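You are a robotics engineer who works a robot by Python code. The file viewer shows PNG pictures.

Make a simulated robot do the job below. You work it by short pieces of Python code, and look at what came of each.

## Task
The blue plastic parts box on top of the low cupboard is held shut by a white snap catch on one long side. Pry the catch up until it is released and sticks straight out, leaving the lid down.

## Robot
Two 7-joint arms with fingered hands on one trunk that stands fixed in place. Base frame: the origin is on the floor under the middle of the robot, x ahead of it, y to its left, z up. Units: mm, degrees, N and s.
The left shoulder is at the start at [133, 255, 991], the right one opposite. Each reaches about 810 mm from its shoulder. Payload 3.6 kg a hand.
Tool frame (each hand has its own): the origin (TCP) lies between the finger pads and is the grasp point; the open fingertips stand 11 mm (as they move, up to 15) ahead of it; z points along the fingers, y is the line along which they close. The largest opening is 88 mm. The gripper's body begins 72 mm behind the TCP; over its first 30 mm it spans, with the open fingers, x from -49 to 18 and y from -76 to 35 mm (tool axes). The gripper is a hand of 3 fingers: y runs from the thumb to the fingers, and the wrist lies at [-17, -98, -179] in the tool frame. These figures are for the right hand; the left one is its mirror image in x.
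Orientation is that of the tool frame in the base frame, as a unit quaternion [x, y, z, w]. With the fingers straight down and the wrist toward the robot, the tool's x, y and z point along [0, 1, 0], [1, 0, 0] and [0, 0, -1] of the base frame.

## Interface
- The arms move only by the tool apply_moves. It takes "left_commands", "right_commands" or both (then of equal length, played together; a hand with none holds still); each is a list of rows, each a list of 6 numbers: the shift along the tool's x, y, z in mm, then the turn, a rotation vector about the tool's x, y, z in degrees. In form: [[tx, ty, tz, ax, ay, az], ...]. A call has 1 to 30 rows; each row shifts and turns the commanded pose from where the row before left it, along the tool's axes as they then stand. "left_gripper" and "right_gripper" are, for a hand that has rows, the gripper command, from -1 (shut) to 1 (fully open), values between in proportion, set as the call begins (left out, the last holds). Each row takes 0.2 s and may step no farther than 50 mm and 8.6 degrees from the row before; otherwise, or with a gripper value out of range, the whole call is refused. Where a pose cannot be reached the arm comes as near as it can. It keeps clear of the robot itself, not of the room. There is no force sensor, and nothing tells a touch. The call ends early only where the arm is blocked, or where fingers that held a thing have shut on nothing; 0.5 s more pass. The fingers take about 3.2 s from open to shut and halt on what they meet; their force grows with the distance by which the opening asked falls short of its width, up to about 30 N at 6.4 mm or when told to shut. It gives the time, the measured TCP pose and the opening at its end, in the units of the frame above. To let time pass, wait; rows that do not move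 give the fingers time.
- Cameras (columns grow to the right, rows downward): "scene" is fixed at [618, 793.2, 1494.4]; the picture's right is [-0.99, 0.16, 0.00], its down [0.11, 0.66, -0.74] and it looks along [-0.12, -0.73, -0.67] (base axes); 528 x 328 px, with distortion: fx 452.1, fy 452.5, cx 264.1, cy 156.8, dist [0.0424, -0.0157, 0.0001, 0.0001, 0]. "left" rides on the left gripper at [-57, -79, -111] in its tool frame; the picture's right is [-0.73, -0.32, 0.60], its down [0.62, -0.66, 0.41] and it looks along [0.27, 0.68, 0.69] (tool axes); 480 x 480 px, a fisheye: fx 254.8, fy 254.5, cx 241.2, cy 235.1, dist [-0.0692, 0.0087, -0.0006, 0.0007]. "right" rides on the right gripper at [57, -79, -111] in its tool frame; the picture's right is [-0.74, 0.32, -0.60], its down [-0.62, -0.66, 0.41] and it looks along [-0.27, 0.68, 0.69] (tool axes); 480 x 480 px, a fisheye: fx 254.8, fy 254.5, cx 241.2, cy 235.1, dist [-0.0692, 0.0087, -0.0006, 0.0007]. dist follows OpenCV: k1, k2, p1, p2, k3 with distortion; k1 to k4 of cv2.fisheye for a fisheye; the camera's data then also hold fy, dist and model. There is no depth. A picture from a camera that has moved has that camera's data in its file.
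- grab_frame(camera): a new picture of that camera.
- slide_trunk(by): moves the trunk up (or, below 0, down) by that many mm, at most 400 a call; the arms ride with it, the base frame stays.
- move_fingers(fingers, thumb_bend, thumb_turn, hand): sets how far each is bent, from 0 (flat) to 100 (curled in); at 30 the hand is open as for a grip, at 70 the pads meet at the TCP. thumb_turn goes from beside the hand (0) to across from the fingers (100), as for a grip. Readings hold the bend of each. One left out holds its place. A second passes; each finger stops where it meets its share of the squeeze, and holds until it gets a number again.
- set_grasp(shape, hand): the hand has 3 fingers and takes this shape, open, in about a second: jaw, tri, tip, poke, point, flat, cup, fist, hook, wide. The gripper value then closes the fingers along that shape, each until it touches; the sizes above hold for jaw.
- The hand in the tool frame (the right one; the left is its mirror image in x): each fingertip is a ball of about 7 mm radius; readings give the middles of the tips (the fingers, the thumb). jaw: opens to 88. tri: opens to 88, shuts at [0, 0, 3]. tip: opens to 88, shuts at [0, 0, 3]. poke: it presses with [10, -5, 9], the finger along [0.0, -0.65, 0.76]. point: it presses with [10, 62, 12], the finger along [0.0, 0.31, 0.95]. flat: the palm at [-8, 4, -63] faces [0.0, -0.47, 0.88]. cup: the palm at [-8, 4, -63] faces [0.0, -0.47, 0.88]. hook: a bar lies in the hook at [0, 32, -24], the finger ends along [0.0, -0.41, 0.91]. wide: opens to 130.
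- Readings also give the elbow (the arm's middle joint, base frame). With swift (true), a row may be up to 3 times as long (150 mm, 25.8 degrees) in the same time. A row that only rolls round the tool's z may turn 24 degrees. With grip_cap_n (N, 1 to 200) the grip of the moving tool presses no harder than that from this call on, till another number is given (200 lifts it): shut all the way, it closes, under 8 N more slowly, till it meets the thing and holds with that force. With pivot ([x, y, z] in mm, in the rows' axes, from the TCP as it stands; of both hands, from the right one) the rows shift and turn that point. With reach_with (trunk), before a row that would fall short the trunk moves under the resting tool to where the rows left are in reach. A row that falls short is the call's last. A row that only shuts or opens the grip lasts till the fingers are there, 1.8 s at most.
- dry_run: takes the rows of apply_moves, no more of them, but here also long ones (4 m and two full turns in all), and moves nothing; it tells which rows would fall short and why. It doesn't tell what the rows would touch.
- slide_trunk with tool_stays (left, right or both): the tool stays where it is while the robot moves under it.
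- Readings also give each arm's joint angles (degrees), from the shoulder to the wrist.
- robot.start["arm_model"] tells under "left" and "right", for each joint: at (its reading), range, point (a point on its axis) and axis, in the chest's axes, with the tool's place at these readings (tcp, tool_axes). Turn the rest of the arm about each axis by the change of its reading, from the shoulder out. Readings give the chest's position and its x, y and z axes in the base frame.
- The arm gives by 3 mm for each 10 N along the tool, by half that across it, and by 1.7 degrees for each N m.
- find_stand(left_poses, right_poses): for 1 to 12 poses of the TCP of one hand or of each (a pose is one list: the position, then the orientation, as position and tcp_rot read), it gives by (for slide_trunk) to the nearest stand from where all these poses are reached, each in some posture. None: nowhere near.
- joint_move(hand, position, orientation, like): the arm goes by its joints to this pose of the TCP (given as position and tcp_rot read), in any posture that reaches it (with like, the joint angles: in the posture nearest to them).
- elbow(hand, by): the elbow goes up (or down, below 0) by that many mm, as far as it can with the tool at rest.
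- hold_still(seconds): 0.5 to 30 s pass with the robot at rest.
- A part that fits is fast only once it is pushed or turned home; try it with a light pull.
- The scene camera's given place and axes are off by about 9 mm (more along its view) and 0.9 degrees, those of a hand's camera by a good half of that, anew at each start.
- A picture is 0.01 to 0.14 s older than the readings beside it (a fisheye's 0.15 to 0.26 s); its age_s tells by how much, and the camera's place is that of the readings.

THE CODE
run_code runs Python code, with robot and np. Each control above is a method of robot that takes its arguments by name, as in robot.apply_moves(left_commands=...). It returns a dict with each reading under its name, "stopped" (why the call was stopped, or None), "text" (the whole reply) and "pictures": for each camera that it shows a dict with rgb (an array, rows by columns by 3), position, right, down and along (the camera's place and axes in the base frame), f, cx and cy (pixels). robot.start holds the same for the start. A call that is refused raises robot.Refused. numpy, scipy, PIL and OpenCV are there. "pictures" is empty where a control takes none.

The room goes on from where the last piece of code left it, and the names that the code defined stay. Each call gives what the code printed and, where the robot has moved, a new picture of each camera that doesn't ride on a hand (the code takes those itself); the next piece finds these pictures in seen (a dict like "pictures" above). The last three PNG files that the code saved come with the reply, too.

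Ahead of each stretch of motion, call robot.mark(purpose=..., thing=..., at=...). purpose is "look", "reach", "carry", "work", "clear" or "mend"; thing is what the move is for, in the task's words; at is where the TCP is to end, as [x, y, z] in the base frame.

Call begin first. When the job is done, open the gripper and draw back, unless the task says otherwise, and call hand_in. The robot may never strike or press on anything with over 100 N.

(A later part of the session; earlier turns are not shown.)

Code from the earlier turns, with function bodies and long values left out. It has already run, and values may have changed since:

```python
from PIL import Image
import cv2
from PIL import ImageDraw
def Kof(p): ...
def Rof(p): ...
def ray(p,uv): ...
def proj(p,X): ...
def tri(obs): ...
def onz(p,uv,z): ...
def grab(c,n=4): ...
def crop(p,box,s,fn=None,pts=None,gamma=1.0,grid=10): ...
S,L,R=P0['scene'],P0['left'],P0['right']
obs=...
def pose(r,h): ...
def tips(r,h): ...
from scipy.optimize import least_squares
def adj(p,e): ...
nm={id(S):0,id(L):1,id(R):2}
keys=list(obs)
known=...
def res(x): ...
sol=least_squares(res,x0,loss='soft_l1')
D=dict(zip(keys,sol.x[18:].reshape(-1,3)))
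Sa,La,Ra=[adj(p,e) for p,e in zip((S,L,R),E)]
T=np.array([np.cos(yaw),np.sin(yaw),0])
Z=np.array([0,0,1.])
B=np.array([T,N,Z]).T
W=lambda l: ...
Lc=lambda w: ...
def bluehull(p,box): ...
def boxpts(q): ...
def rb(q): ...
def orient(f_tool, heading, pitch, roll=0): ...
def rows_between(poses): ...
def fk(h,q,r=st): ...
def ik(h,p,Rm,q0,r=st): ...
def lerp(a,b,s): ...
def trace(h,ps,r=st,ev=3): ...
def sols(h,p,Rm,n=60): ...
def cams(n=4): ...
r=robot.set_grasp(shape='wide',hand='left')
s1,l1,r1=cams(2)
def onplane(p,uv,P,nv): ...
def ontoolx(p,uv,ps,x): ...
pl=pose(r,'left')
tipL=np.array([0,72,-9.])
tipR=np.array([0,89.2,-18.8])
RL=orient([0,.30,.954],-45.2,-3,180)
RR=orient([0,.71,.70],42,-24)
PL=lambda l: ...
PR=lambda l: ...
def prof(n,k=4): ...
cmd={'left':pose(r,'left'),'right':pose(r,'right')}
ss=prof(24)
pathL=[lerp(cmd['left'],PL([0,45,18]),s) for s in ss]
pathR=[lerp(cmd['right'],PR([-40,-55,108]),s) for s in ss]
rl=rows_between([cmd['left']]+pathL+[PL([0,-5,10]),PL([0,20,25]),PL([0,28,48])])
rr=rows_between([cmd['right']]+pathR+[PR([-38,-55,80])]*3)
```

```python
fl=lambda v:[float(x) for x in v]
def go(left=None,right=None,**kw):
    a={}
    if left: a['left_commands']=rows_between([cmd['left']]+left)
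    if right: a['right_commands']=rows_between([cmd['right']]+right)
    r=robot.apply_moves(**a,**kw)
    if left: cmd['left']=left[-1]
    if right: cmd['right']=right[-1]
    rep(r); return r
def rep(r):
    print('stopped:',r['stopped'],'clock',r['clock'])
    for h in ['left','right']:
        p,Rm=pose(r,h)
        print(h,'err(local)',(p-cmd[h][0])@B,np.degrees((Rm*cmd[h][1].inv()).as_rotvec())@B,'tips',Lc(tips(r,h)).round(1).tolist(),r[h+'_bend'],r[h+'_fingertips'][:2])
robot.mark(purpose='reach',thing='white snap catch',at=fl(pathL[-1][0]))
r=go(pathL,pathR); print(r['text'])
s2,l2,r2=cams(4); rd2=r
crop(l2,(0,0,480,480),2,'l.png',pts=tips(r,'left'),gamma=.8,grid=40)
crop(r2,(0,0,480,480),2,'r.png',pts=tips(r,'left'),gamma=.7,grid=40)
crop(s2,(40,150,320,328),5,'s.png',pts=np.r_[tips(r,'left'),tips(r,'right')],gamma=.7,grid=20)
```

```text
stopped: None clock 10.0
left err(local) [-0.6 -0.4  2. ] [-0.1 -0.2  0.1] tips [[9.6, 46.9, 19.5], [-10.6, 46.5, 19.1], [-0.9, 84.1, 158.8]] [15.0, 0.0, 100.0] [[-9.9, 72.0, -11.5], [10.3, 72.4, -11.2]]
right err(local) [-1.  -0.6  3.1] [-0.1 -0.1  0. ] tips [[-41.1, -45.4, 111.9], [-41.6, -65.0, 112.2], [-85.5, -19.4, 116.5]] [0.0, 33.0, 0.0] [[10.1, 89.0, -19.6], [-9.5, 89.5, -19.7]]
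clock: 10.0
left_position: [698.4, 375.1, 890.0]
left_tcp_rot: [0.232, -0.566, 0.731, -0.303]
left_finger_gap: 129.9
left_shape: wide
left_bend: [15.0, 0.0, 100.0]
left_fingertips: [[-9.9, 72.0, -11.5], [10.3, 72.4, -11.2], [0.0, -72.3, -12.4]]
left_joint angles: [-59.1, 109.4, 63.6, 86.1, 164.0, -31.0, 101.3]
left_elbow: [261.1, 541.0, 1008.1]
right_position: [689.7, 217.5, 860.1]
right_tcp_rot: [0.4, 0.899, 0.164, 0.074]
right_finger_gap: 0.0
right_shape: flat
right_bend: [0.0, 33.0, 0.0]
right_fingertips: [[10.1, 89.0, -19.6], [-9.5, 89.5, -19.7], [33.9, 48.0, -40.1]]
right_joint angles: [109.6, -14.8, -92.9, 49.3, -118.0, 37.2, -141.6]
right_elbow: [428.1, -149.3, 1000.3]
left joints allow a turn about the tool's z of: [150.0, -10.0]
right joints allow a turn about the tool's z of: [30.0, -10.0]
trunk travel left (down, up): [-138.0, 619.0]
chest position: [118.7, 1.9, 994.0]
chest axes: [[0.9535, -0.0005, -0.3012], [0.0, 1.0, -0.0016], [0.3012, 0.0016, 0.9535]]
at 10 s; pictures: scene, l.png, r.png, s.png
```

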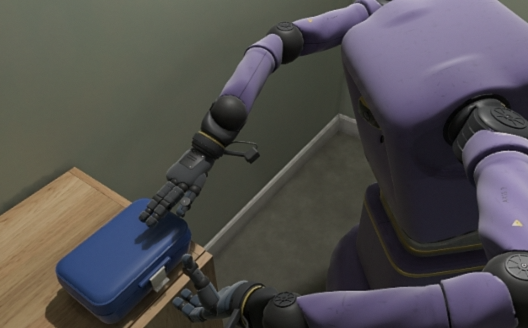

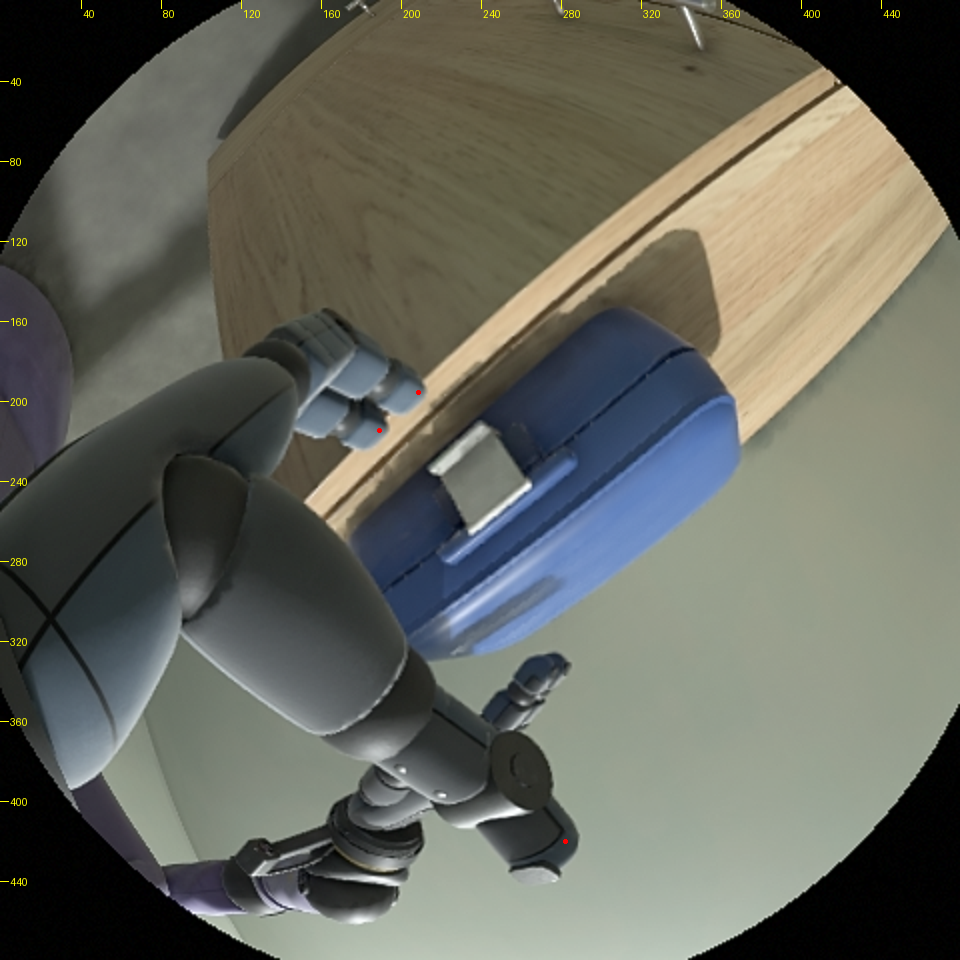

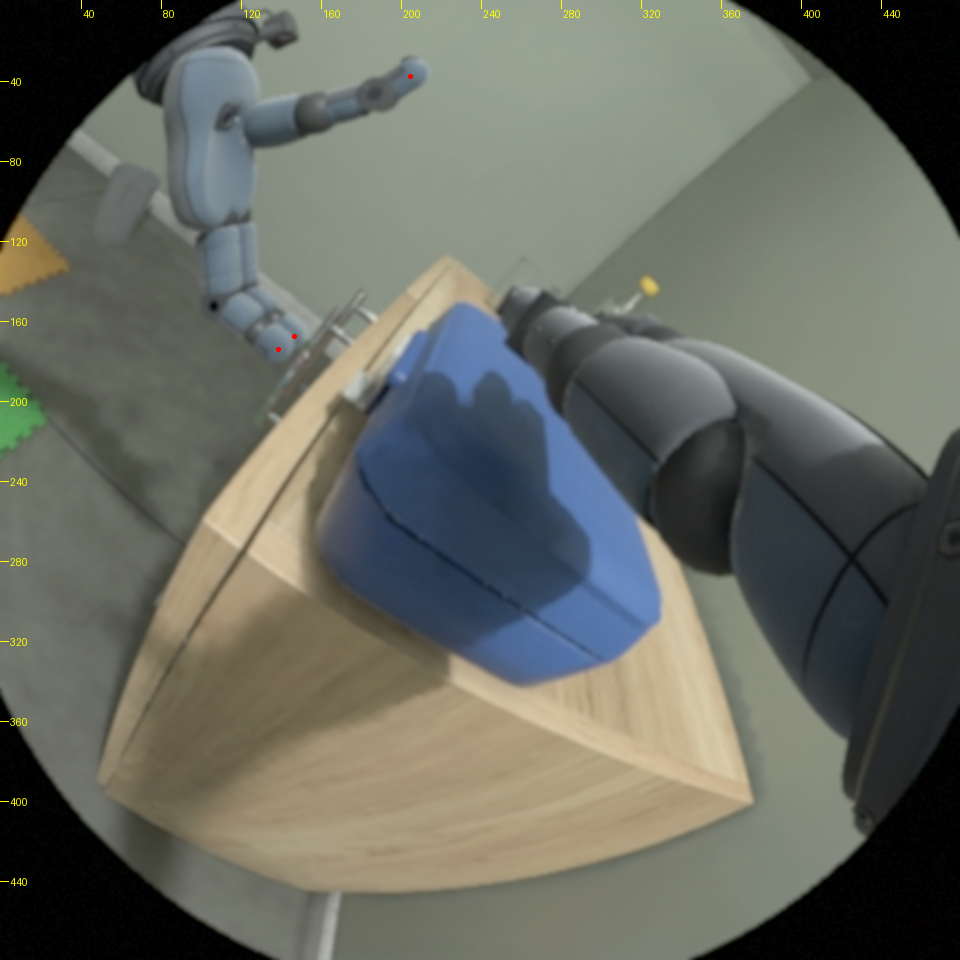

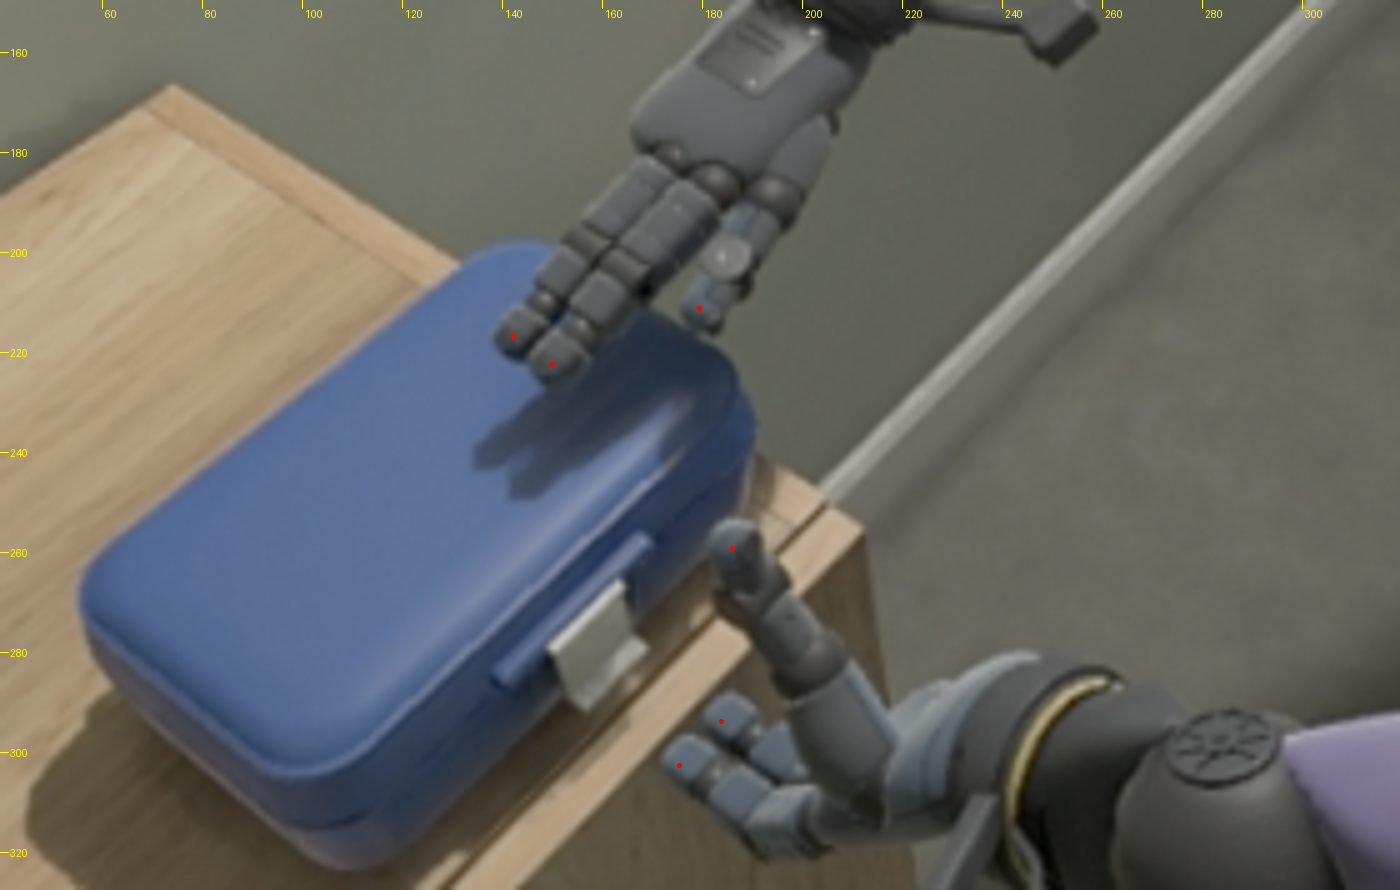

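```python
kp=np.array([D[k] for k in ['catch topL','catch topR','lip L','lip R','bar L','bar R','door corner','carc corner','back corner','split']])
crop(l2,(160,165,300,295),9,'l.png',pts=kp,gamma=.7)
crop(r2,(95,125,225,235),9,'r.png',pts=kp,gamma=.8)
print(proj(l2,kp),proj(r2,kp))
a=crop(r2,(85,245,145,305),8,pts=kp);b=crop(r2,(345,370,405,430),8,pts=kp);c=crop(l2,(385,10,445,70),8,pts=kp);d=crop(r2,(295,115,355,175),8,pts=[D['cap']])
im=Image.new('RGB',(960,960)); [im.paste(x,p) for x,p in zip((a,b,c,d),((0,0),(480,0),(0,480),(480,480)))]; im.save('s.png')
```

```text
[[270.5 241.7]
 [238.1 267. ]
 [243.2 210.9]
 [217.  234.7]
 [289.6 229.2]
 [226.  280.5]
 [134.1 272.2]
 [149.  276.1]
 [283.8 291.5]
 [417.9  30.3]] [[202.7 168.9]
 [194.9 178.9]
 [177.5 187.4]
 [169.5 199.2]
 [209.4 168.1]
 [196.  190.6]
 [ 98.9 260.6]
 [121.4 277.5]
 [373.9 401.5]
 [201.7 146. ]]
at 10 s; pictures: l.png, r.png, s.png
```

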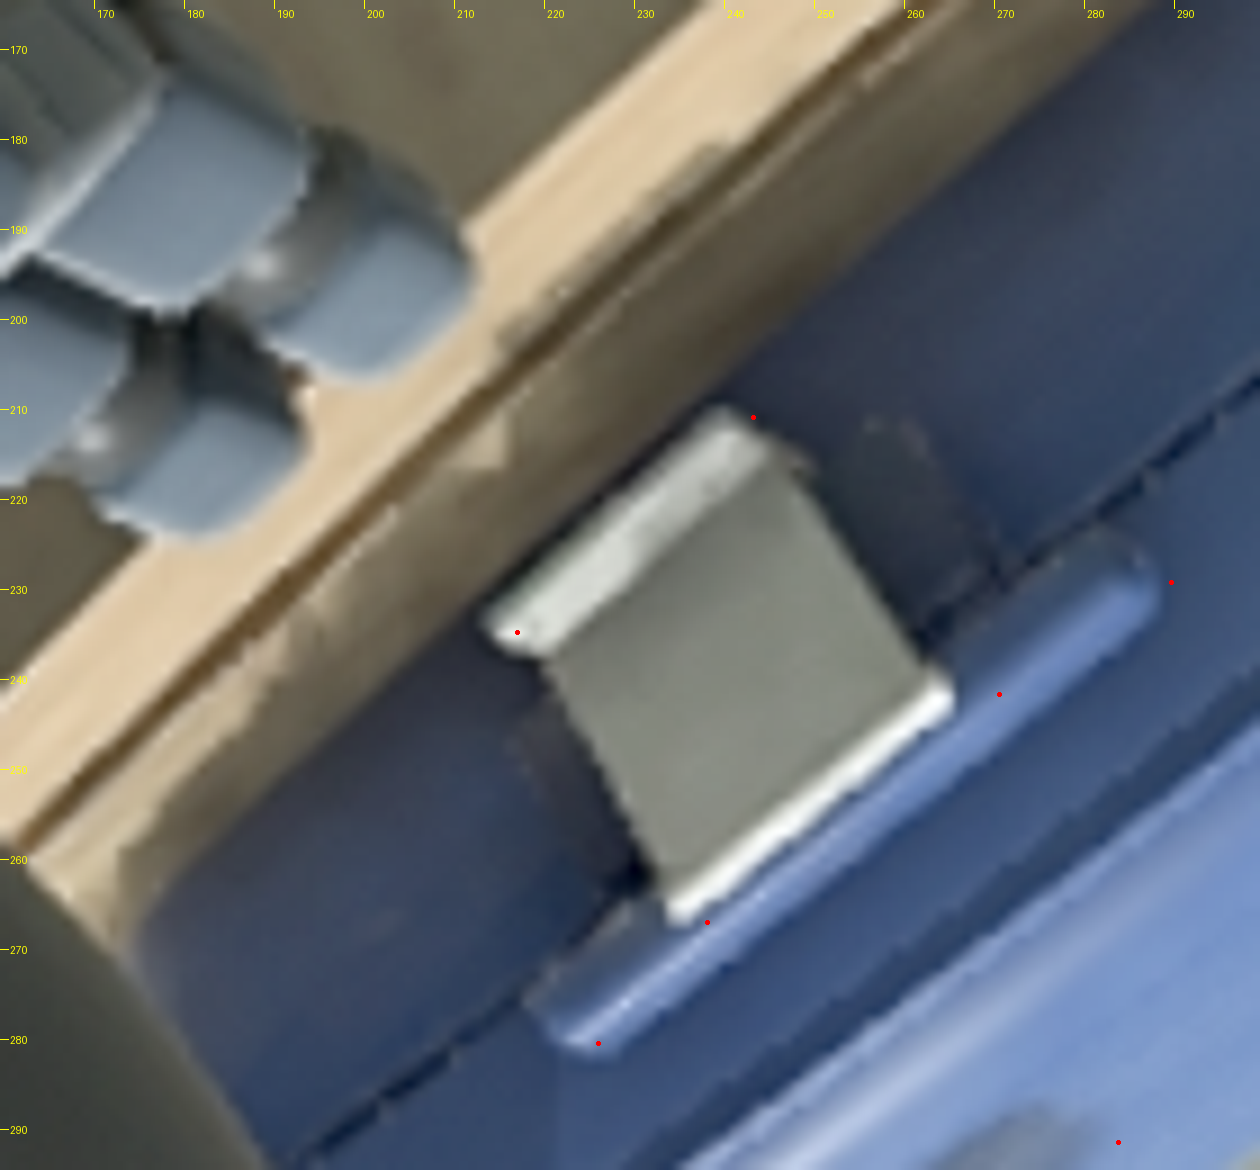

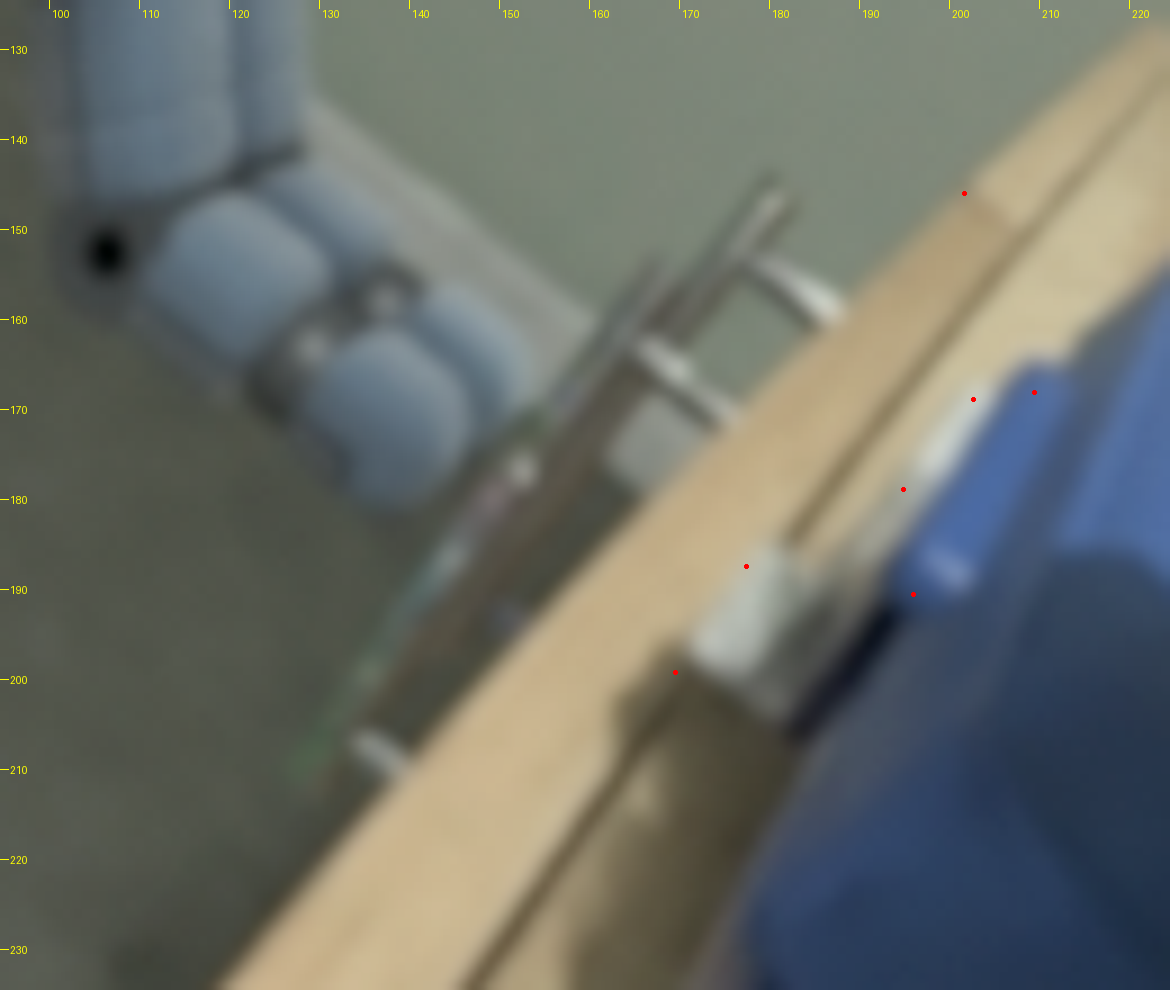

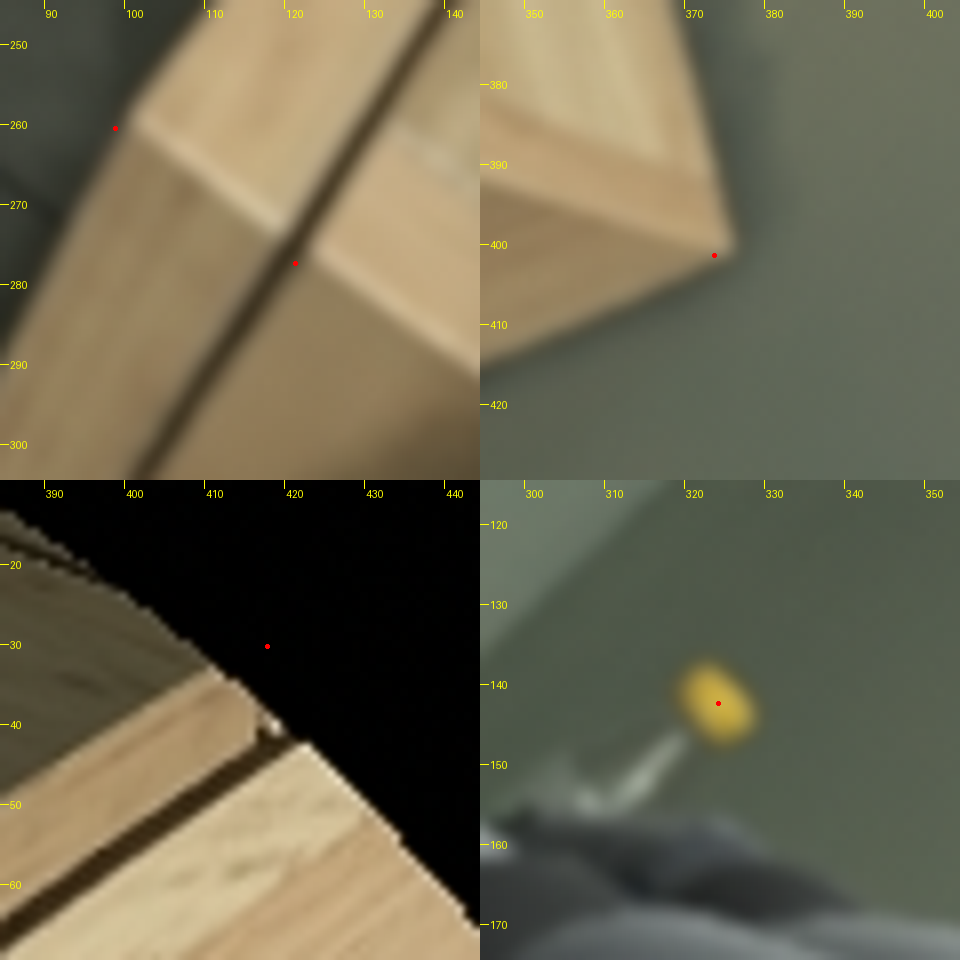

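```python
raw=[S,L,R,grab('left',6),grab('right',6)]; ci=[0,1,2,1,2]
ob={k:[(nm[id(p)],uv) for p,uv in v] for k,v in obs.items()}
for k,uv in {'catch topL':(265.3,240.7),'catch topR':(233.8,265.8),'lip L':(240.3,210.6),'lip R':(213.8,234)}.items(): ob[k].append((3,uv))
for k,uv in {'door corner':(100.6,259.5),'carc corner':(123,276.5),'back corner':(376.6,400.7),'split':(202,145),'cap':(324.2,142.4),'lip R':(170.7,198),'lip L':(179,184.5),'catch topL':(203.8,166.7),'catch topR':(196.7,178)}.items(): ob[k].append((4,uv))
t2l,t2r=tips(rd2,'left'),tips(rd2,'right')
known2=known+[(0,t2l[0],(176.8,301.8),1),(0,t2l[1],(185.3,293.3),1),(0,t2r[0],(150.5,221.8),1),(0,t2r[1],(143,216),1),(0,t2l[2],(186.5,258.5),1),
 (4,t2l[1],(138,172.5),2),(4,t2l[2],(207,35.5),2)]
def camsfit(x):
    E=x[:18].reshape(3,6); V=x[18:42].reshape(4,6)
    return [adj(raw[0],E[0])]+[adj(raw[i],E[ci[i]]+V[i-1]) for i in range(1,5)]
def res2(x):
    E=x[:18].reshape(3,6); V=x[18:42].reshape(4,6); X=x[42:].reshape(-1,3); C=camsfit(x)
    r=[E[0]/[5,5,9,.55,.55,.55],E[1]/[3,3,5,.3,.3,.3],E[2]/[3,3,5,.3,.3,.3],(V/[.8,.8,.8,.1,.1,.1]).ravel()]
    for k,Xk in zip(keys,X):
        for c,uv in ob[k]: r.append((proj(C[c],Xk)[0]-uv)/.7)
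    for c,Xk,uv,s in known2: r.append((proj(C[c],Xk)[0]-uv)/s)
    D=dict(zip(keys,X))
    r.append([(D['carc corner'][2]-D['back corner'][2]),(D['door corner'][2]-D['split'][2]),D['foot'][2]/2,*(D['foot'][:2]-D['carc corner'][:2]),
       D['bar L'][2]-D['bar R'][2],D['lip L'][2]-D['lip R'][2],D['catch topL'][2]-D['catch topR'][2]])
    tt=D['split']-D['door corner']; tt/=np.linalg.norm(tt)
    for P_,uvs in [(D['door corner'],[(160,240.5),(211.5,188.5),(238.5,165)]),(D['carc corner'],[(163,258.8),(214.3,207.4),(259.8,167.4)])]:
        for uv in uvs:
            o,d=ray(C[3],uv); nn=np.cross(d,tt); r.append([np.dot(P_-o,nn)/np.linalg.norm(nn)/.7])
    return np.concatenate(r)
sol2=least_squares(res2,np.r_[sol.x[:18],np.zeros(24),sol.x[18:]],loss='soft_l1')
E=sol2.x[:18].reshape(3,6).copy(); V=sol2.x[18:42].reshape(4,6); D=dict(zip(keys,sol2.x[42:].reshape(-1,3)))
print(E.round(2).tolist(),V.round(2).tolist(),np.std(sol2.fun))
for k in keys: print(k,Lc(D[k]))
Sa,La,Ra,l2,r2=camsfit(sol2.x); E[1]+=V[2]; E[2]+=V[3]
ont=lambda p,uv,t: Lc(onplane(p,uv,W([t,0,0]),T))
tR=Lc(D['lip R'])[0]; tL=Lc(D['lip L'])[0]
print('lip bottom',ont(l2,(238.5,208.3),tL),ont(l2,(212.3,232),tR),'inner',ont(r2,(180.5,205.5),tR))
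print('mid tip',Lc(tri([(Sa,(185.3,293.3)),(r2,(138,172.5)),(l2,(184,213.5))])[0]),'PIP',ont(r2,(106.3,152.5),-19))
def view(p,center,half,fn=None,size=900,pts=None,gamma=.7,lines=None):
    o=p['position']; a=W(center)-o; dist=np.linalg.norm(a); a/=dist; rt=np.cross(a,Z); rt/=np.linalg.norm(rt); dn=np.cross(a,rt)
    g=np.linspace(-half,half,size); uu,vv=np.meshgrid(g,g)
    X=W(center)+uu[...,None]*rt+vv[...,None]*dn; m=proj(p,X.reshape(-1,3)).reshape(size,size,2).astype(np.float32)
    im=Image.fromarray(cv2.remap((255*(p['rgb']/255.)**gamma).astype(np.uint8),m[...,0],m[...,1],cv2.INTER_CUBIC)); d=ImageDraw.Draw(im)
    def pj(X):
        q=X-o; q=q*dist/(q@a); return ((q@rt+half)/(2*half)*size,(q@dn+half)/(2*half)*size)
    if pts is not None:
        for X in pts:
            x,y=pj(X); d.ellipse([x-2,y-2,x+2,y+2],fill='red')
    for ln in lines or []: d.line([pj(W(x)) for x in ln],fill='lime')
    if fn: im.save(fn)
    return im
kp=np.array([D[k] for k in keys])
view(r2,[0,20,30],70,'r.png',pts=np.r_[kp,t2l],lines=[[[-70,n_,0],[70,n_,0]] for n_ in (-10,-15)]); view(l2,[0,0,45],70,'l.png',pts=np.r_[kp,t2l,t2r],lines=[[[-70,n_,0],[70,n_,0]] for n_ in (-15,)]+[[[-60,-120,z_],[60,-120,z_]] for z_ in (70,75,80)])
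```

```text
[[-3.17, 0.34, -12.88, 0.54, -0.49, 0.24], [2.39, -2.92, 7.49, -0.15, 0.16, 0.17], [1.11, 3.68, 5.42, -0.01, 0.12, 0.57]] [[-0.84, -0.14, 0.21, -0.02, -0.02, 0.02], [0.64, -0.31, -0.14, 0.02, 0.03, 0.0], [1.58, -0.01, -0.1, 0.0, 0.04, -0.01], [-0.5, 0.56, 0.24, -0.03, -0.01, 0.03]] 0.5357794968522327
door corner [-108.1   22.6   -2.1]
carc corner [-109.     2.5   -0.9]
back corner [-109.5 -397.3   -0.4]
catch topL [17.  -0.2 53.8]
catch topR [-16.5  -0.5  53. ]
lip L [15.4  7.8 22.4]
lip R [-15.5   6.2  21.2]
bar L [34.4 -6.5 53.5]
bar R [-34.5  -6.6  53. ]
cap [ 610.9 -256.9  207.9]
foot [-108.9    2.6 -797.8]
h1 [ 220.1   65.6 -608.7]
h2 [ 351.7   66.8 -615.4]
split [294.1  24.1  -2.2]
lip bottom [15.4  8.3 20.1] [-15.5   6.7  19.1] inner [-15.5  -5.6  21. ]
mid tip [-11.4  47.4  18.3] PIP [-19.   86.2  17.4]
at 10 s; pictures: r.png, l.png
```

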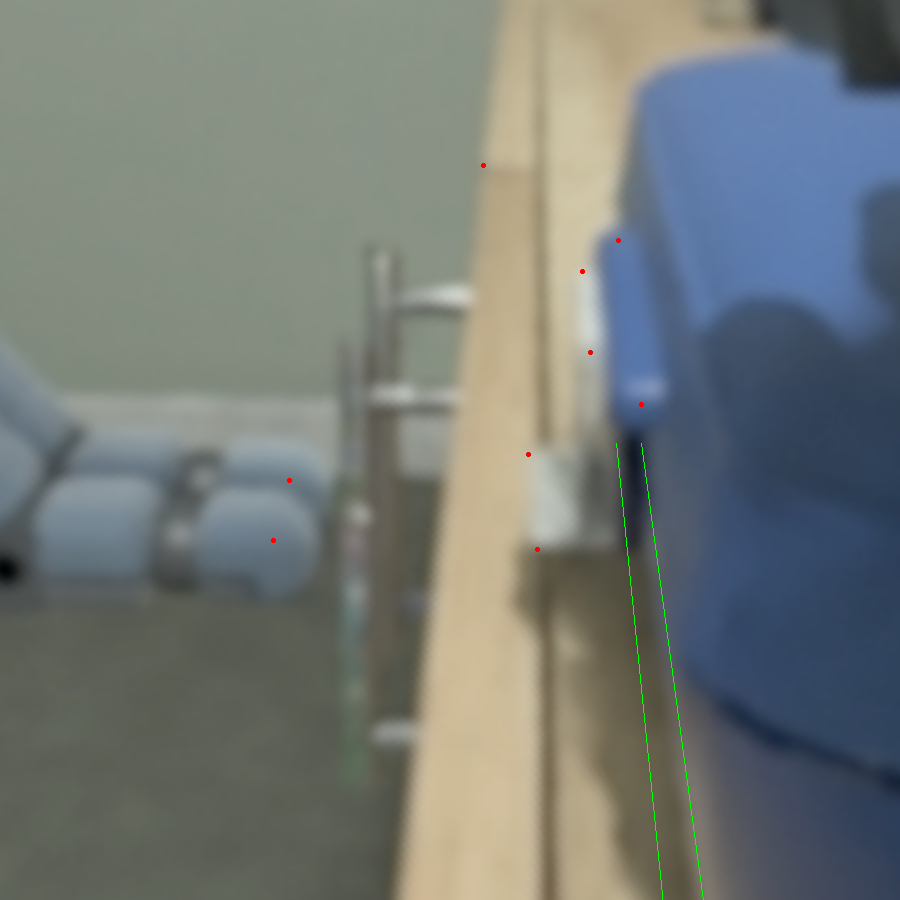

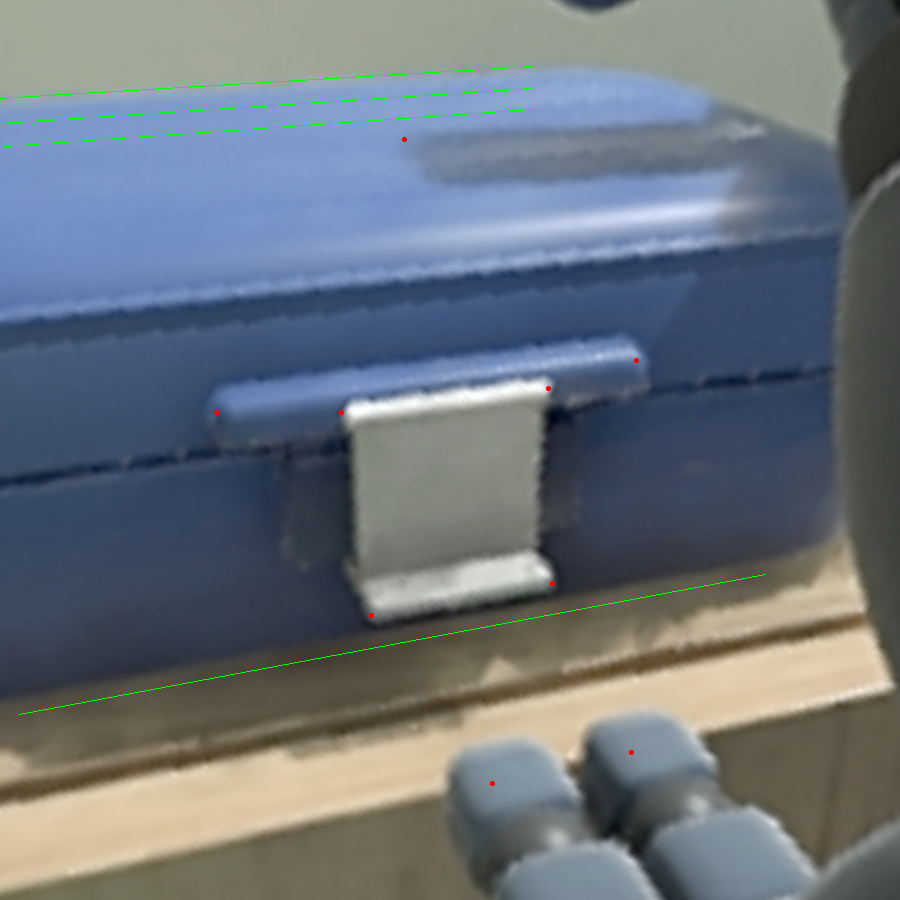

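```python
tipL=np.array([0.2,72.2,-11.3]); tipR=np.array([0.3,89.2,-19.5])
q0=np.array(rd2['left_joint angles']); a,b,_=fk('left',q0,rd2); off=pose(rd2,'left')[0]-a; dR=pose(rd2,'left')[1]*b.inv(); print(off,np.degrees(dR.as_rotvec()))
def j1at(p,Rm):
    def f(q):
        a,b,_=fk('left',q,rd2); return np.r_[a+off-p,3*np.degrees((dR*b*Rm.inv()).as_rotvec()),q[4]-164]
    return least_squares(f,q0).x
for hd,pt in [(-45.2,-3),(-48,-3),(-42,-3),(-45.2,-6),(-45.2,0)]:
    Rm=orient([0,.30,.954],hd,pt,180)
    print(hd,pt,[j1at(W(l)-Rm.apply(tipL),Rm)[0].round(1) for l in ([0,20,9],[0,-5,9],[0,10,20],[0,28,46])])
```

```text
[ 5.3  1.7 -4.8] [-0.   0.2  0. ]
-45.2 -3 [np.float64(-64.1), np.float64(-65.4), np.float64(-61.7), np.float64(-53.0)]
-48 -3 [np.float64(-66.4), np.float64(-67.5), np.float64(-64.1), np.float64(-56.1)]
-42 -3 [np.float64(-61.2), np.float64(-62.8), np.float64(-58.6), np.float64(-49.2)]
-45.2 -6 [np.float64(-57.4), np.float64(-59.5), np.float64(-55.5), np.float64(-47.1)]
-45.2 0 [np.float64(-72.2), np.float64(-72.4), np.float64(-69.0), np.float64(-60.4)]
at 10 s; pictures: none, as the robot has not moved
```

```python
RL=orient([0,.30,.954],-44.6,-5,180)
def seg(h,goal,n,k=2): return [lerp(cmd[h],goal,s) for s in prof(n,k)]
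robot.mark(purpose='reach',thing='lid of the blue parts box',at=fl(PR([-38,-55,81])[0]))
r=go(seg('left',PL([0.8,19,8.2]),6),seg('right',PR([-38,-55,81]),6)); print(r['left_joint angles'],r['right_joint angles'])
def show(r,n=3,c=[0,10,35],half=65):
    global s_,l_,r_
    s_,l_,r_=cams(n); tp=np.r_[kp,tips(r,'left')[:2],tips(r,'right')[:2]]
    view(r_,c,half,'r.png',pts=tp); view(l_,[0,0,45],70,'l.png',pts=tp); view(s_,[0,-10,45],90,'s.png',pts=tp)
show(r)
```

```text
stopped: None clock 11.7
left err(local) [-2.6 -0.5  3.2] [-0.3 -0.2 -0.3] tips [[8.6, 18.4, 11.6], [-11.6, 17.9, 11.2], [-2.1, 51.1, 152.1]] [15.0, 0.0, 100.0] [[-9.9, 72.0, -11.5], [10.3, 72.4, -11.2]]
right err(local) [-0.2 -0.4  2.9] [-0.2 -0.2 -0. ] tips [[-38.0, -45.4, 84.2], [-38.6, -65.0, 84.5], [-82.4, -19.4, 88.7]] [0.0, 33.0, 0.0] [[10.1, 89.0, -19.6], [-9.5, 89.5, -19.7]]
[-59.5, 114.7, 62.4, 83.8, 163.7, -28.3, 103.4] [106.9, -15.7, -94.5, 47.4, -120.0, 34.8, -140.8]
at 12 s; pictures: scene, r.png, l.png, s.png
```

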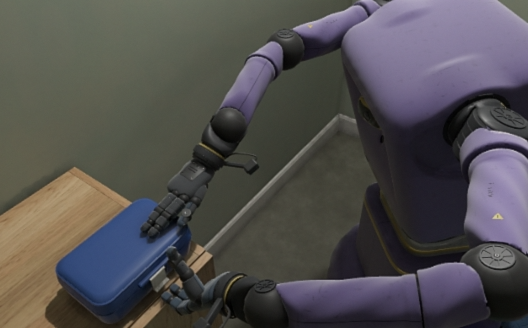

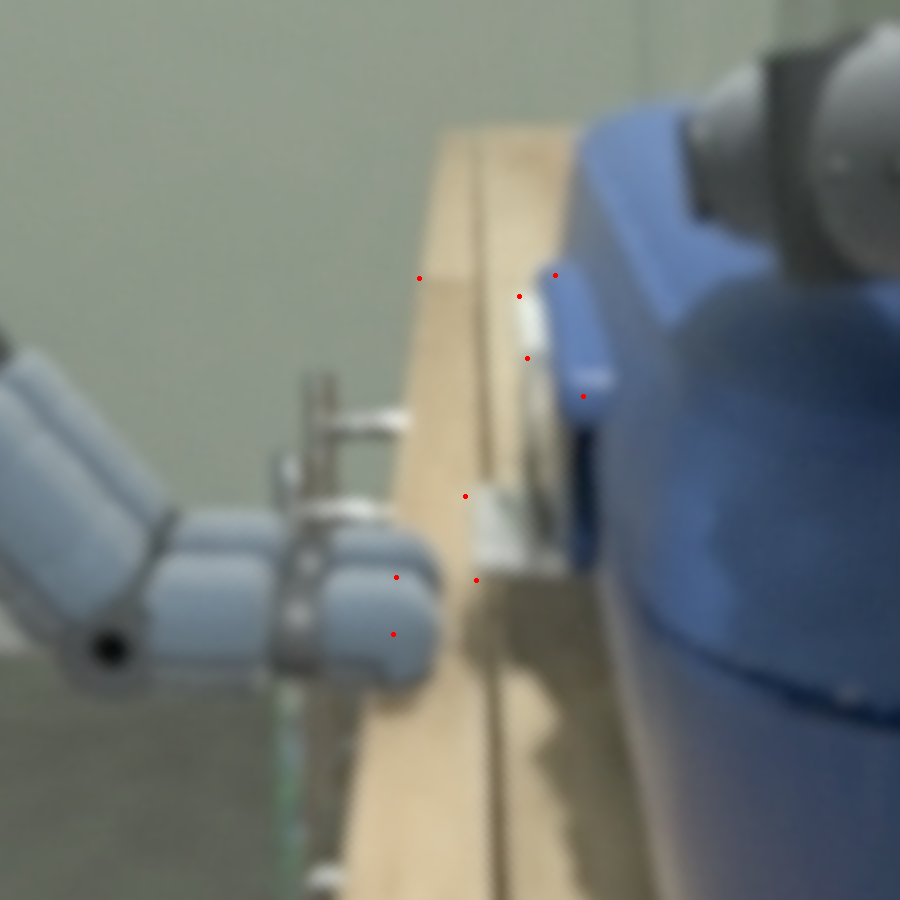

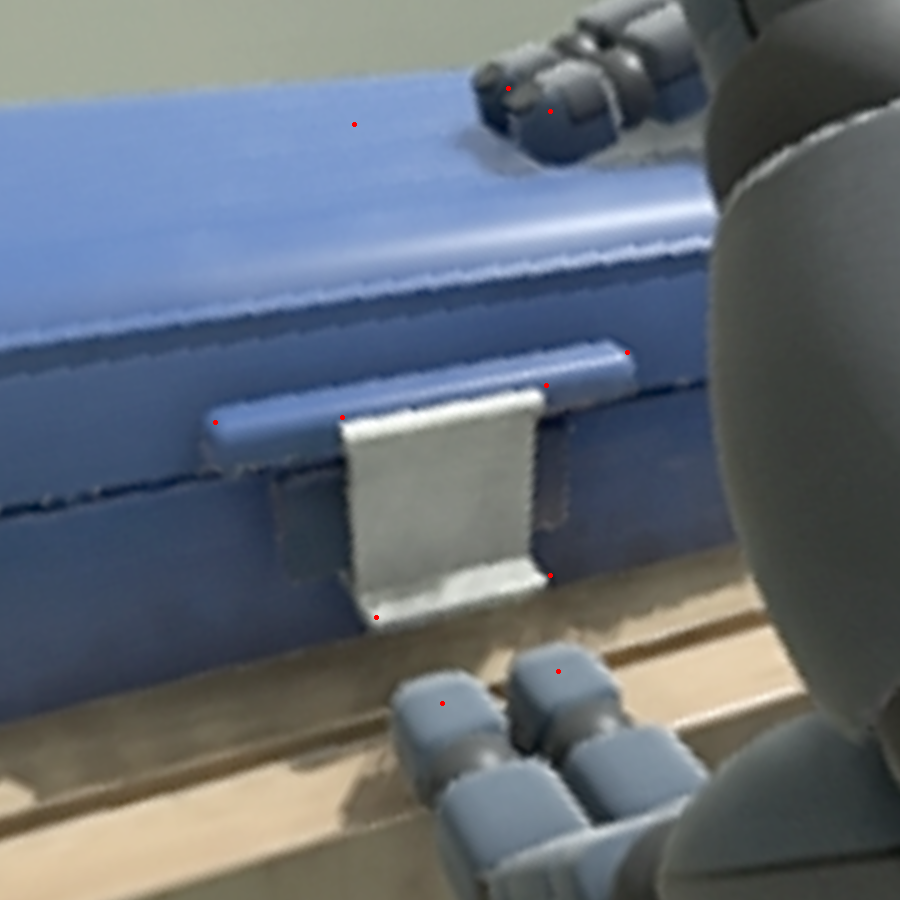

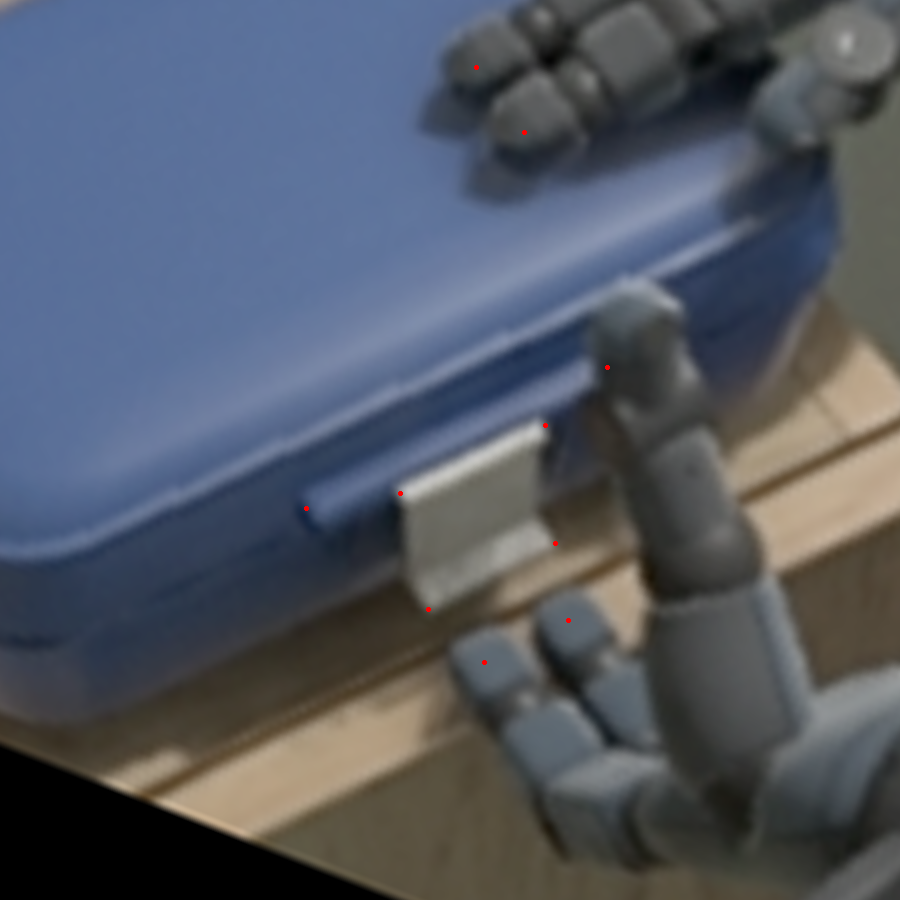

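```python
robot.mark(purpose='reach',thing='white snap catch',at=fl(PL([2,-3,7])[0]))
a=PL([1.7,13,7.1]); b=PL([2,-3,7])
r=go([lerp(cmd['left'],a,.4),a]+[lerp(a,b,s) for s in (.3,.6,.85,1)],seg('right',PR([-38,-55,74]),6)); print(r['left_joint angles'],r['right_joint angles'])
show(r)
```

```text
stopped: None clock 13.3
left err(local) [-2.7  0.4  2.3] [-0.3 -0.3 -0.2] tips [[9.7, -2.7, 9.5], [-10.4, -3.2, 9.1], [-1.1, 30.1, 150.0]] [15.0, 0.0, 100.0] [[-9.9, 72.0, -11.5], [10.3, 72.4, -11.2]]
right err(local) [-0.7 -1.3  5.3] [-0.  -1.1  0.1] tips [[-38.6, -46.8, 81.2], [-38.8, -66.3, 81.5], [-83.8, -20.5, 84.7]] [0.0, 33.0, 0.0] [[9.7, 89.9, -19.7], [-9.8, 90.6, -19.7]]
[-61.4, 118.4, 63.7, 80.8, 164.6, -27.5, 103.5] [106.3, -15.7, -94.9, 47.4, -121.2, 33.6, -139.8]
at 13 s; pictures: scene, r.png, l.png, s.png
```

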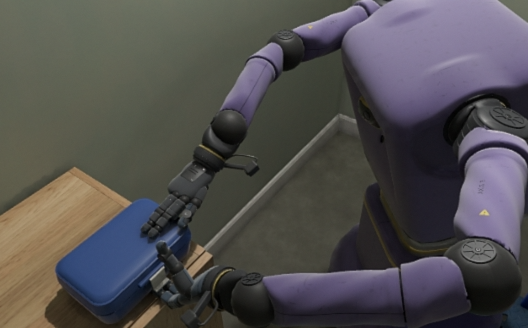

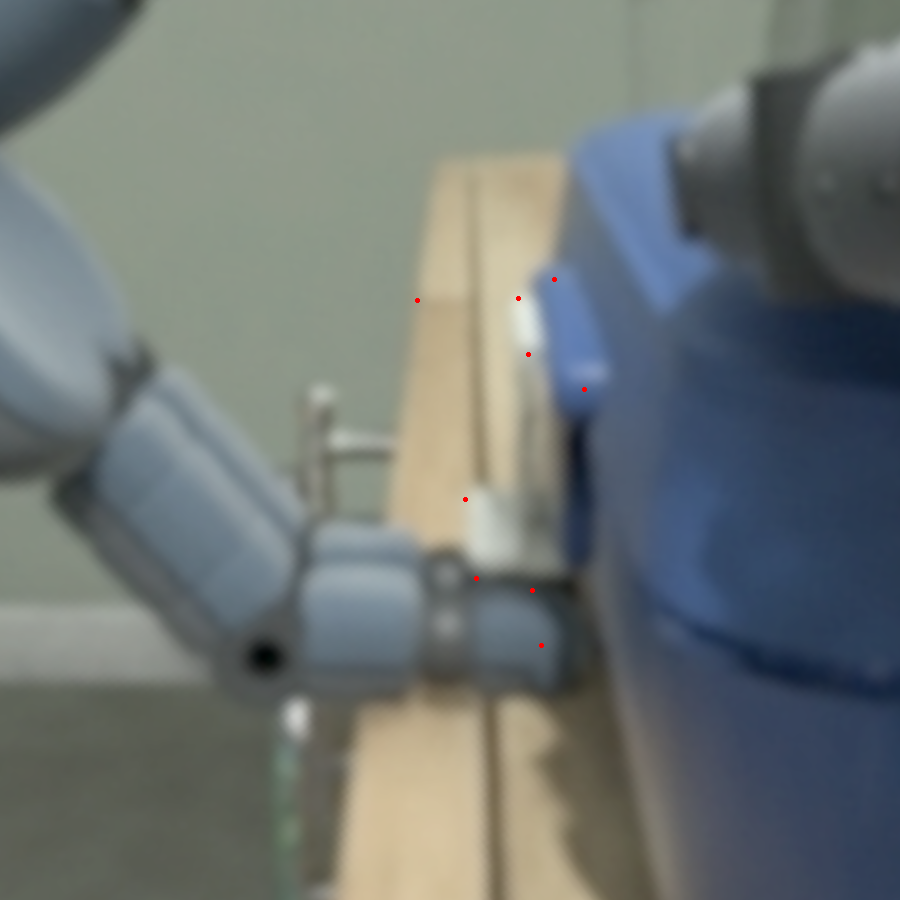

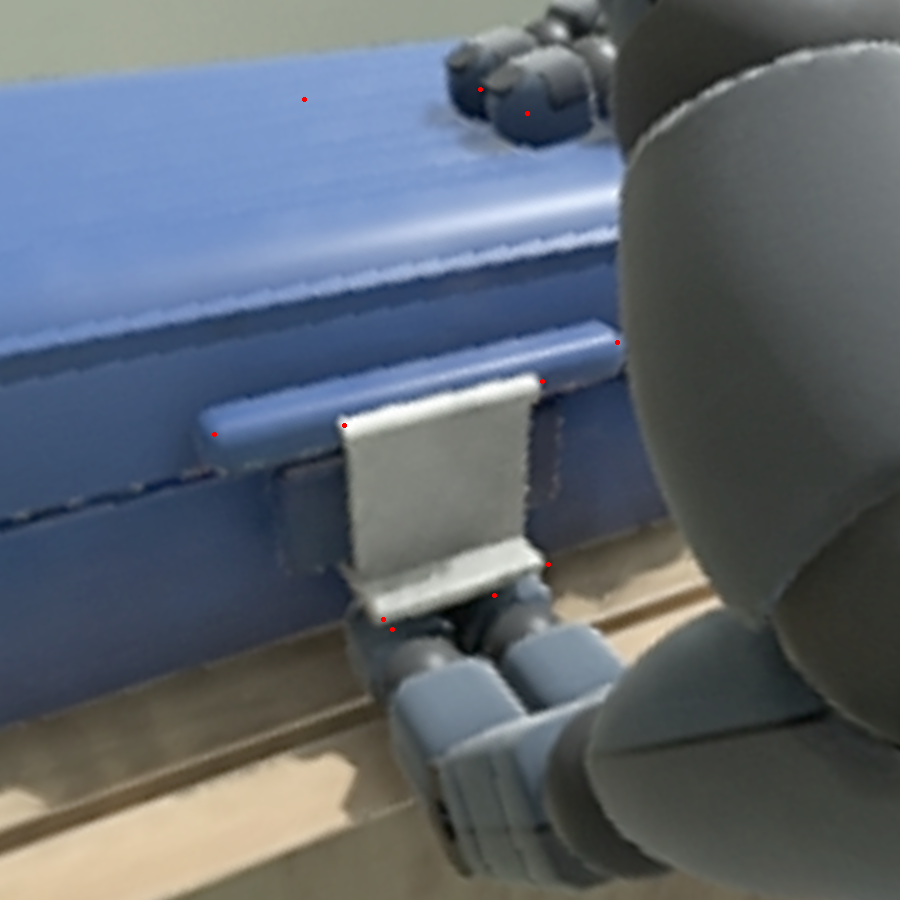

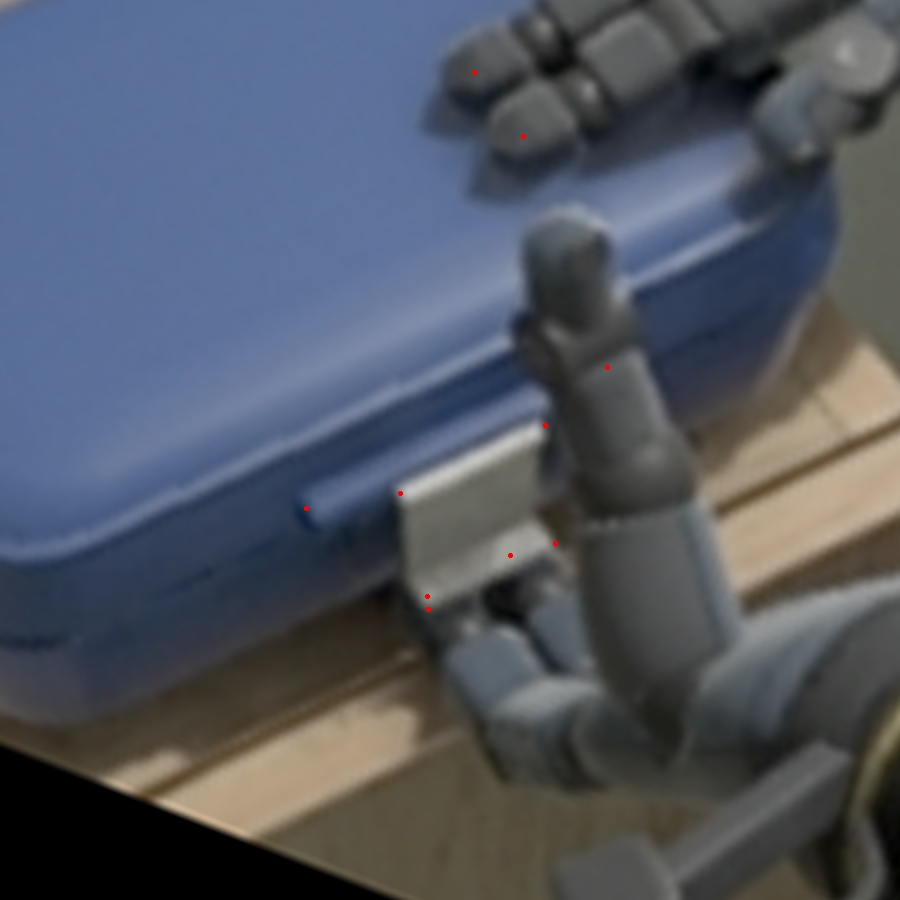

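```python
robot.mark(purpose='work',thing='white snap catch',at=fl(PL([2,24,40])[0]))
wp=[(-5.5,8.5),(-6,11.5),(-5.5,14),(-3.5,15.2),(-1,15.5),(2,15.7),(4.5,16)]
r=go([PL([2,n_,z_]) for n_,z_ in wp],seg('right',PR([-38,-55,71]),2)+[PR([-38,-55,71])]*5); print(r['left_joint angles'],r['right_joint angles'])
show(r)
```

```text
stopped: None clock 15.2
left err(local) [-2.5 -0.2  1.4] [-0.2 -0.3 -0.2] tips [[10.0, 4.1, 16.9], [-9.2, 5.2, 16.5], [-0.9, 36.8, 158.1]] [14.0, 0.0, 100.0] [[-10.0, 72.7, -11.5], [9.2, 72.7, -12.7]]
right err(local) [0.7 0.6 6.2] [ 0.1 -1.4  0.2] tips [[-36.6, -44.7, 81.3], [-38.2, -64.4, 81.7], [-82.9, -18.6, 82.9]] [0.0, 33.0, 0.0] [[9.9, 91.4, -21.0], [-9.8, 90.9, -21.6]]
[-59.2, 117.3, 62.5, 81.9, 163.5, -28.1, 105.0] [106.0, -15.7, -95.0, 47.3, -121.9, 33.0, -139.3]
at 15 s; pictures: scene, r.png, l.png, s.png
```

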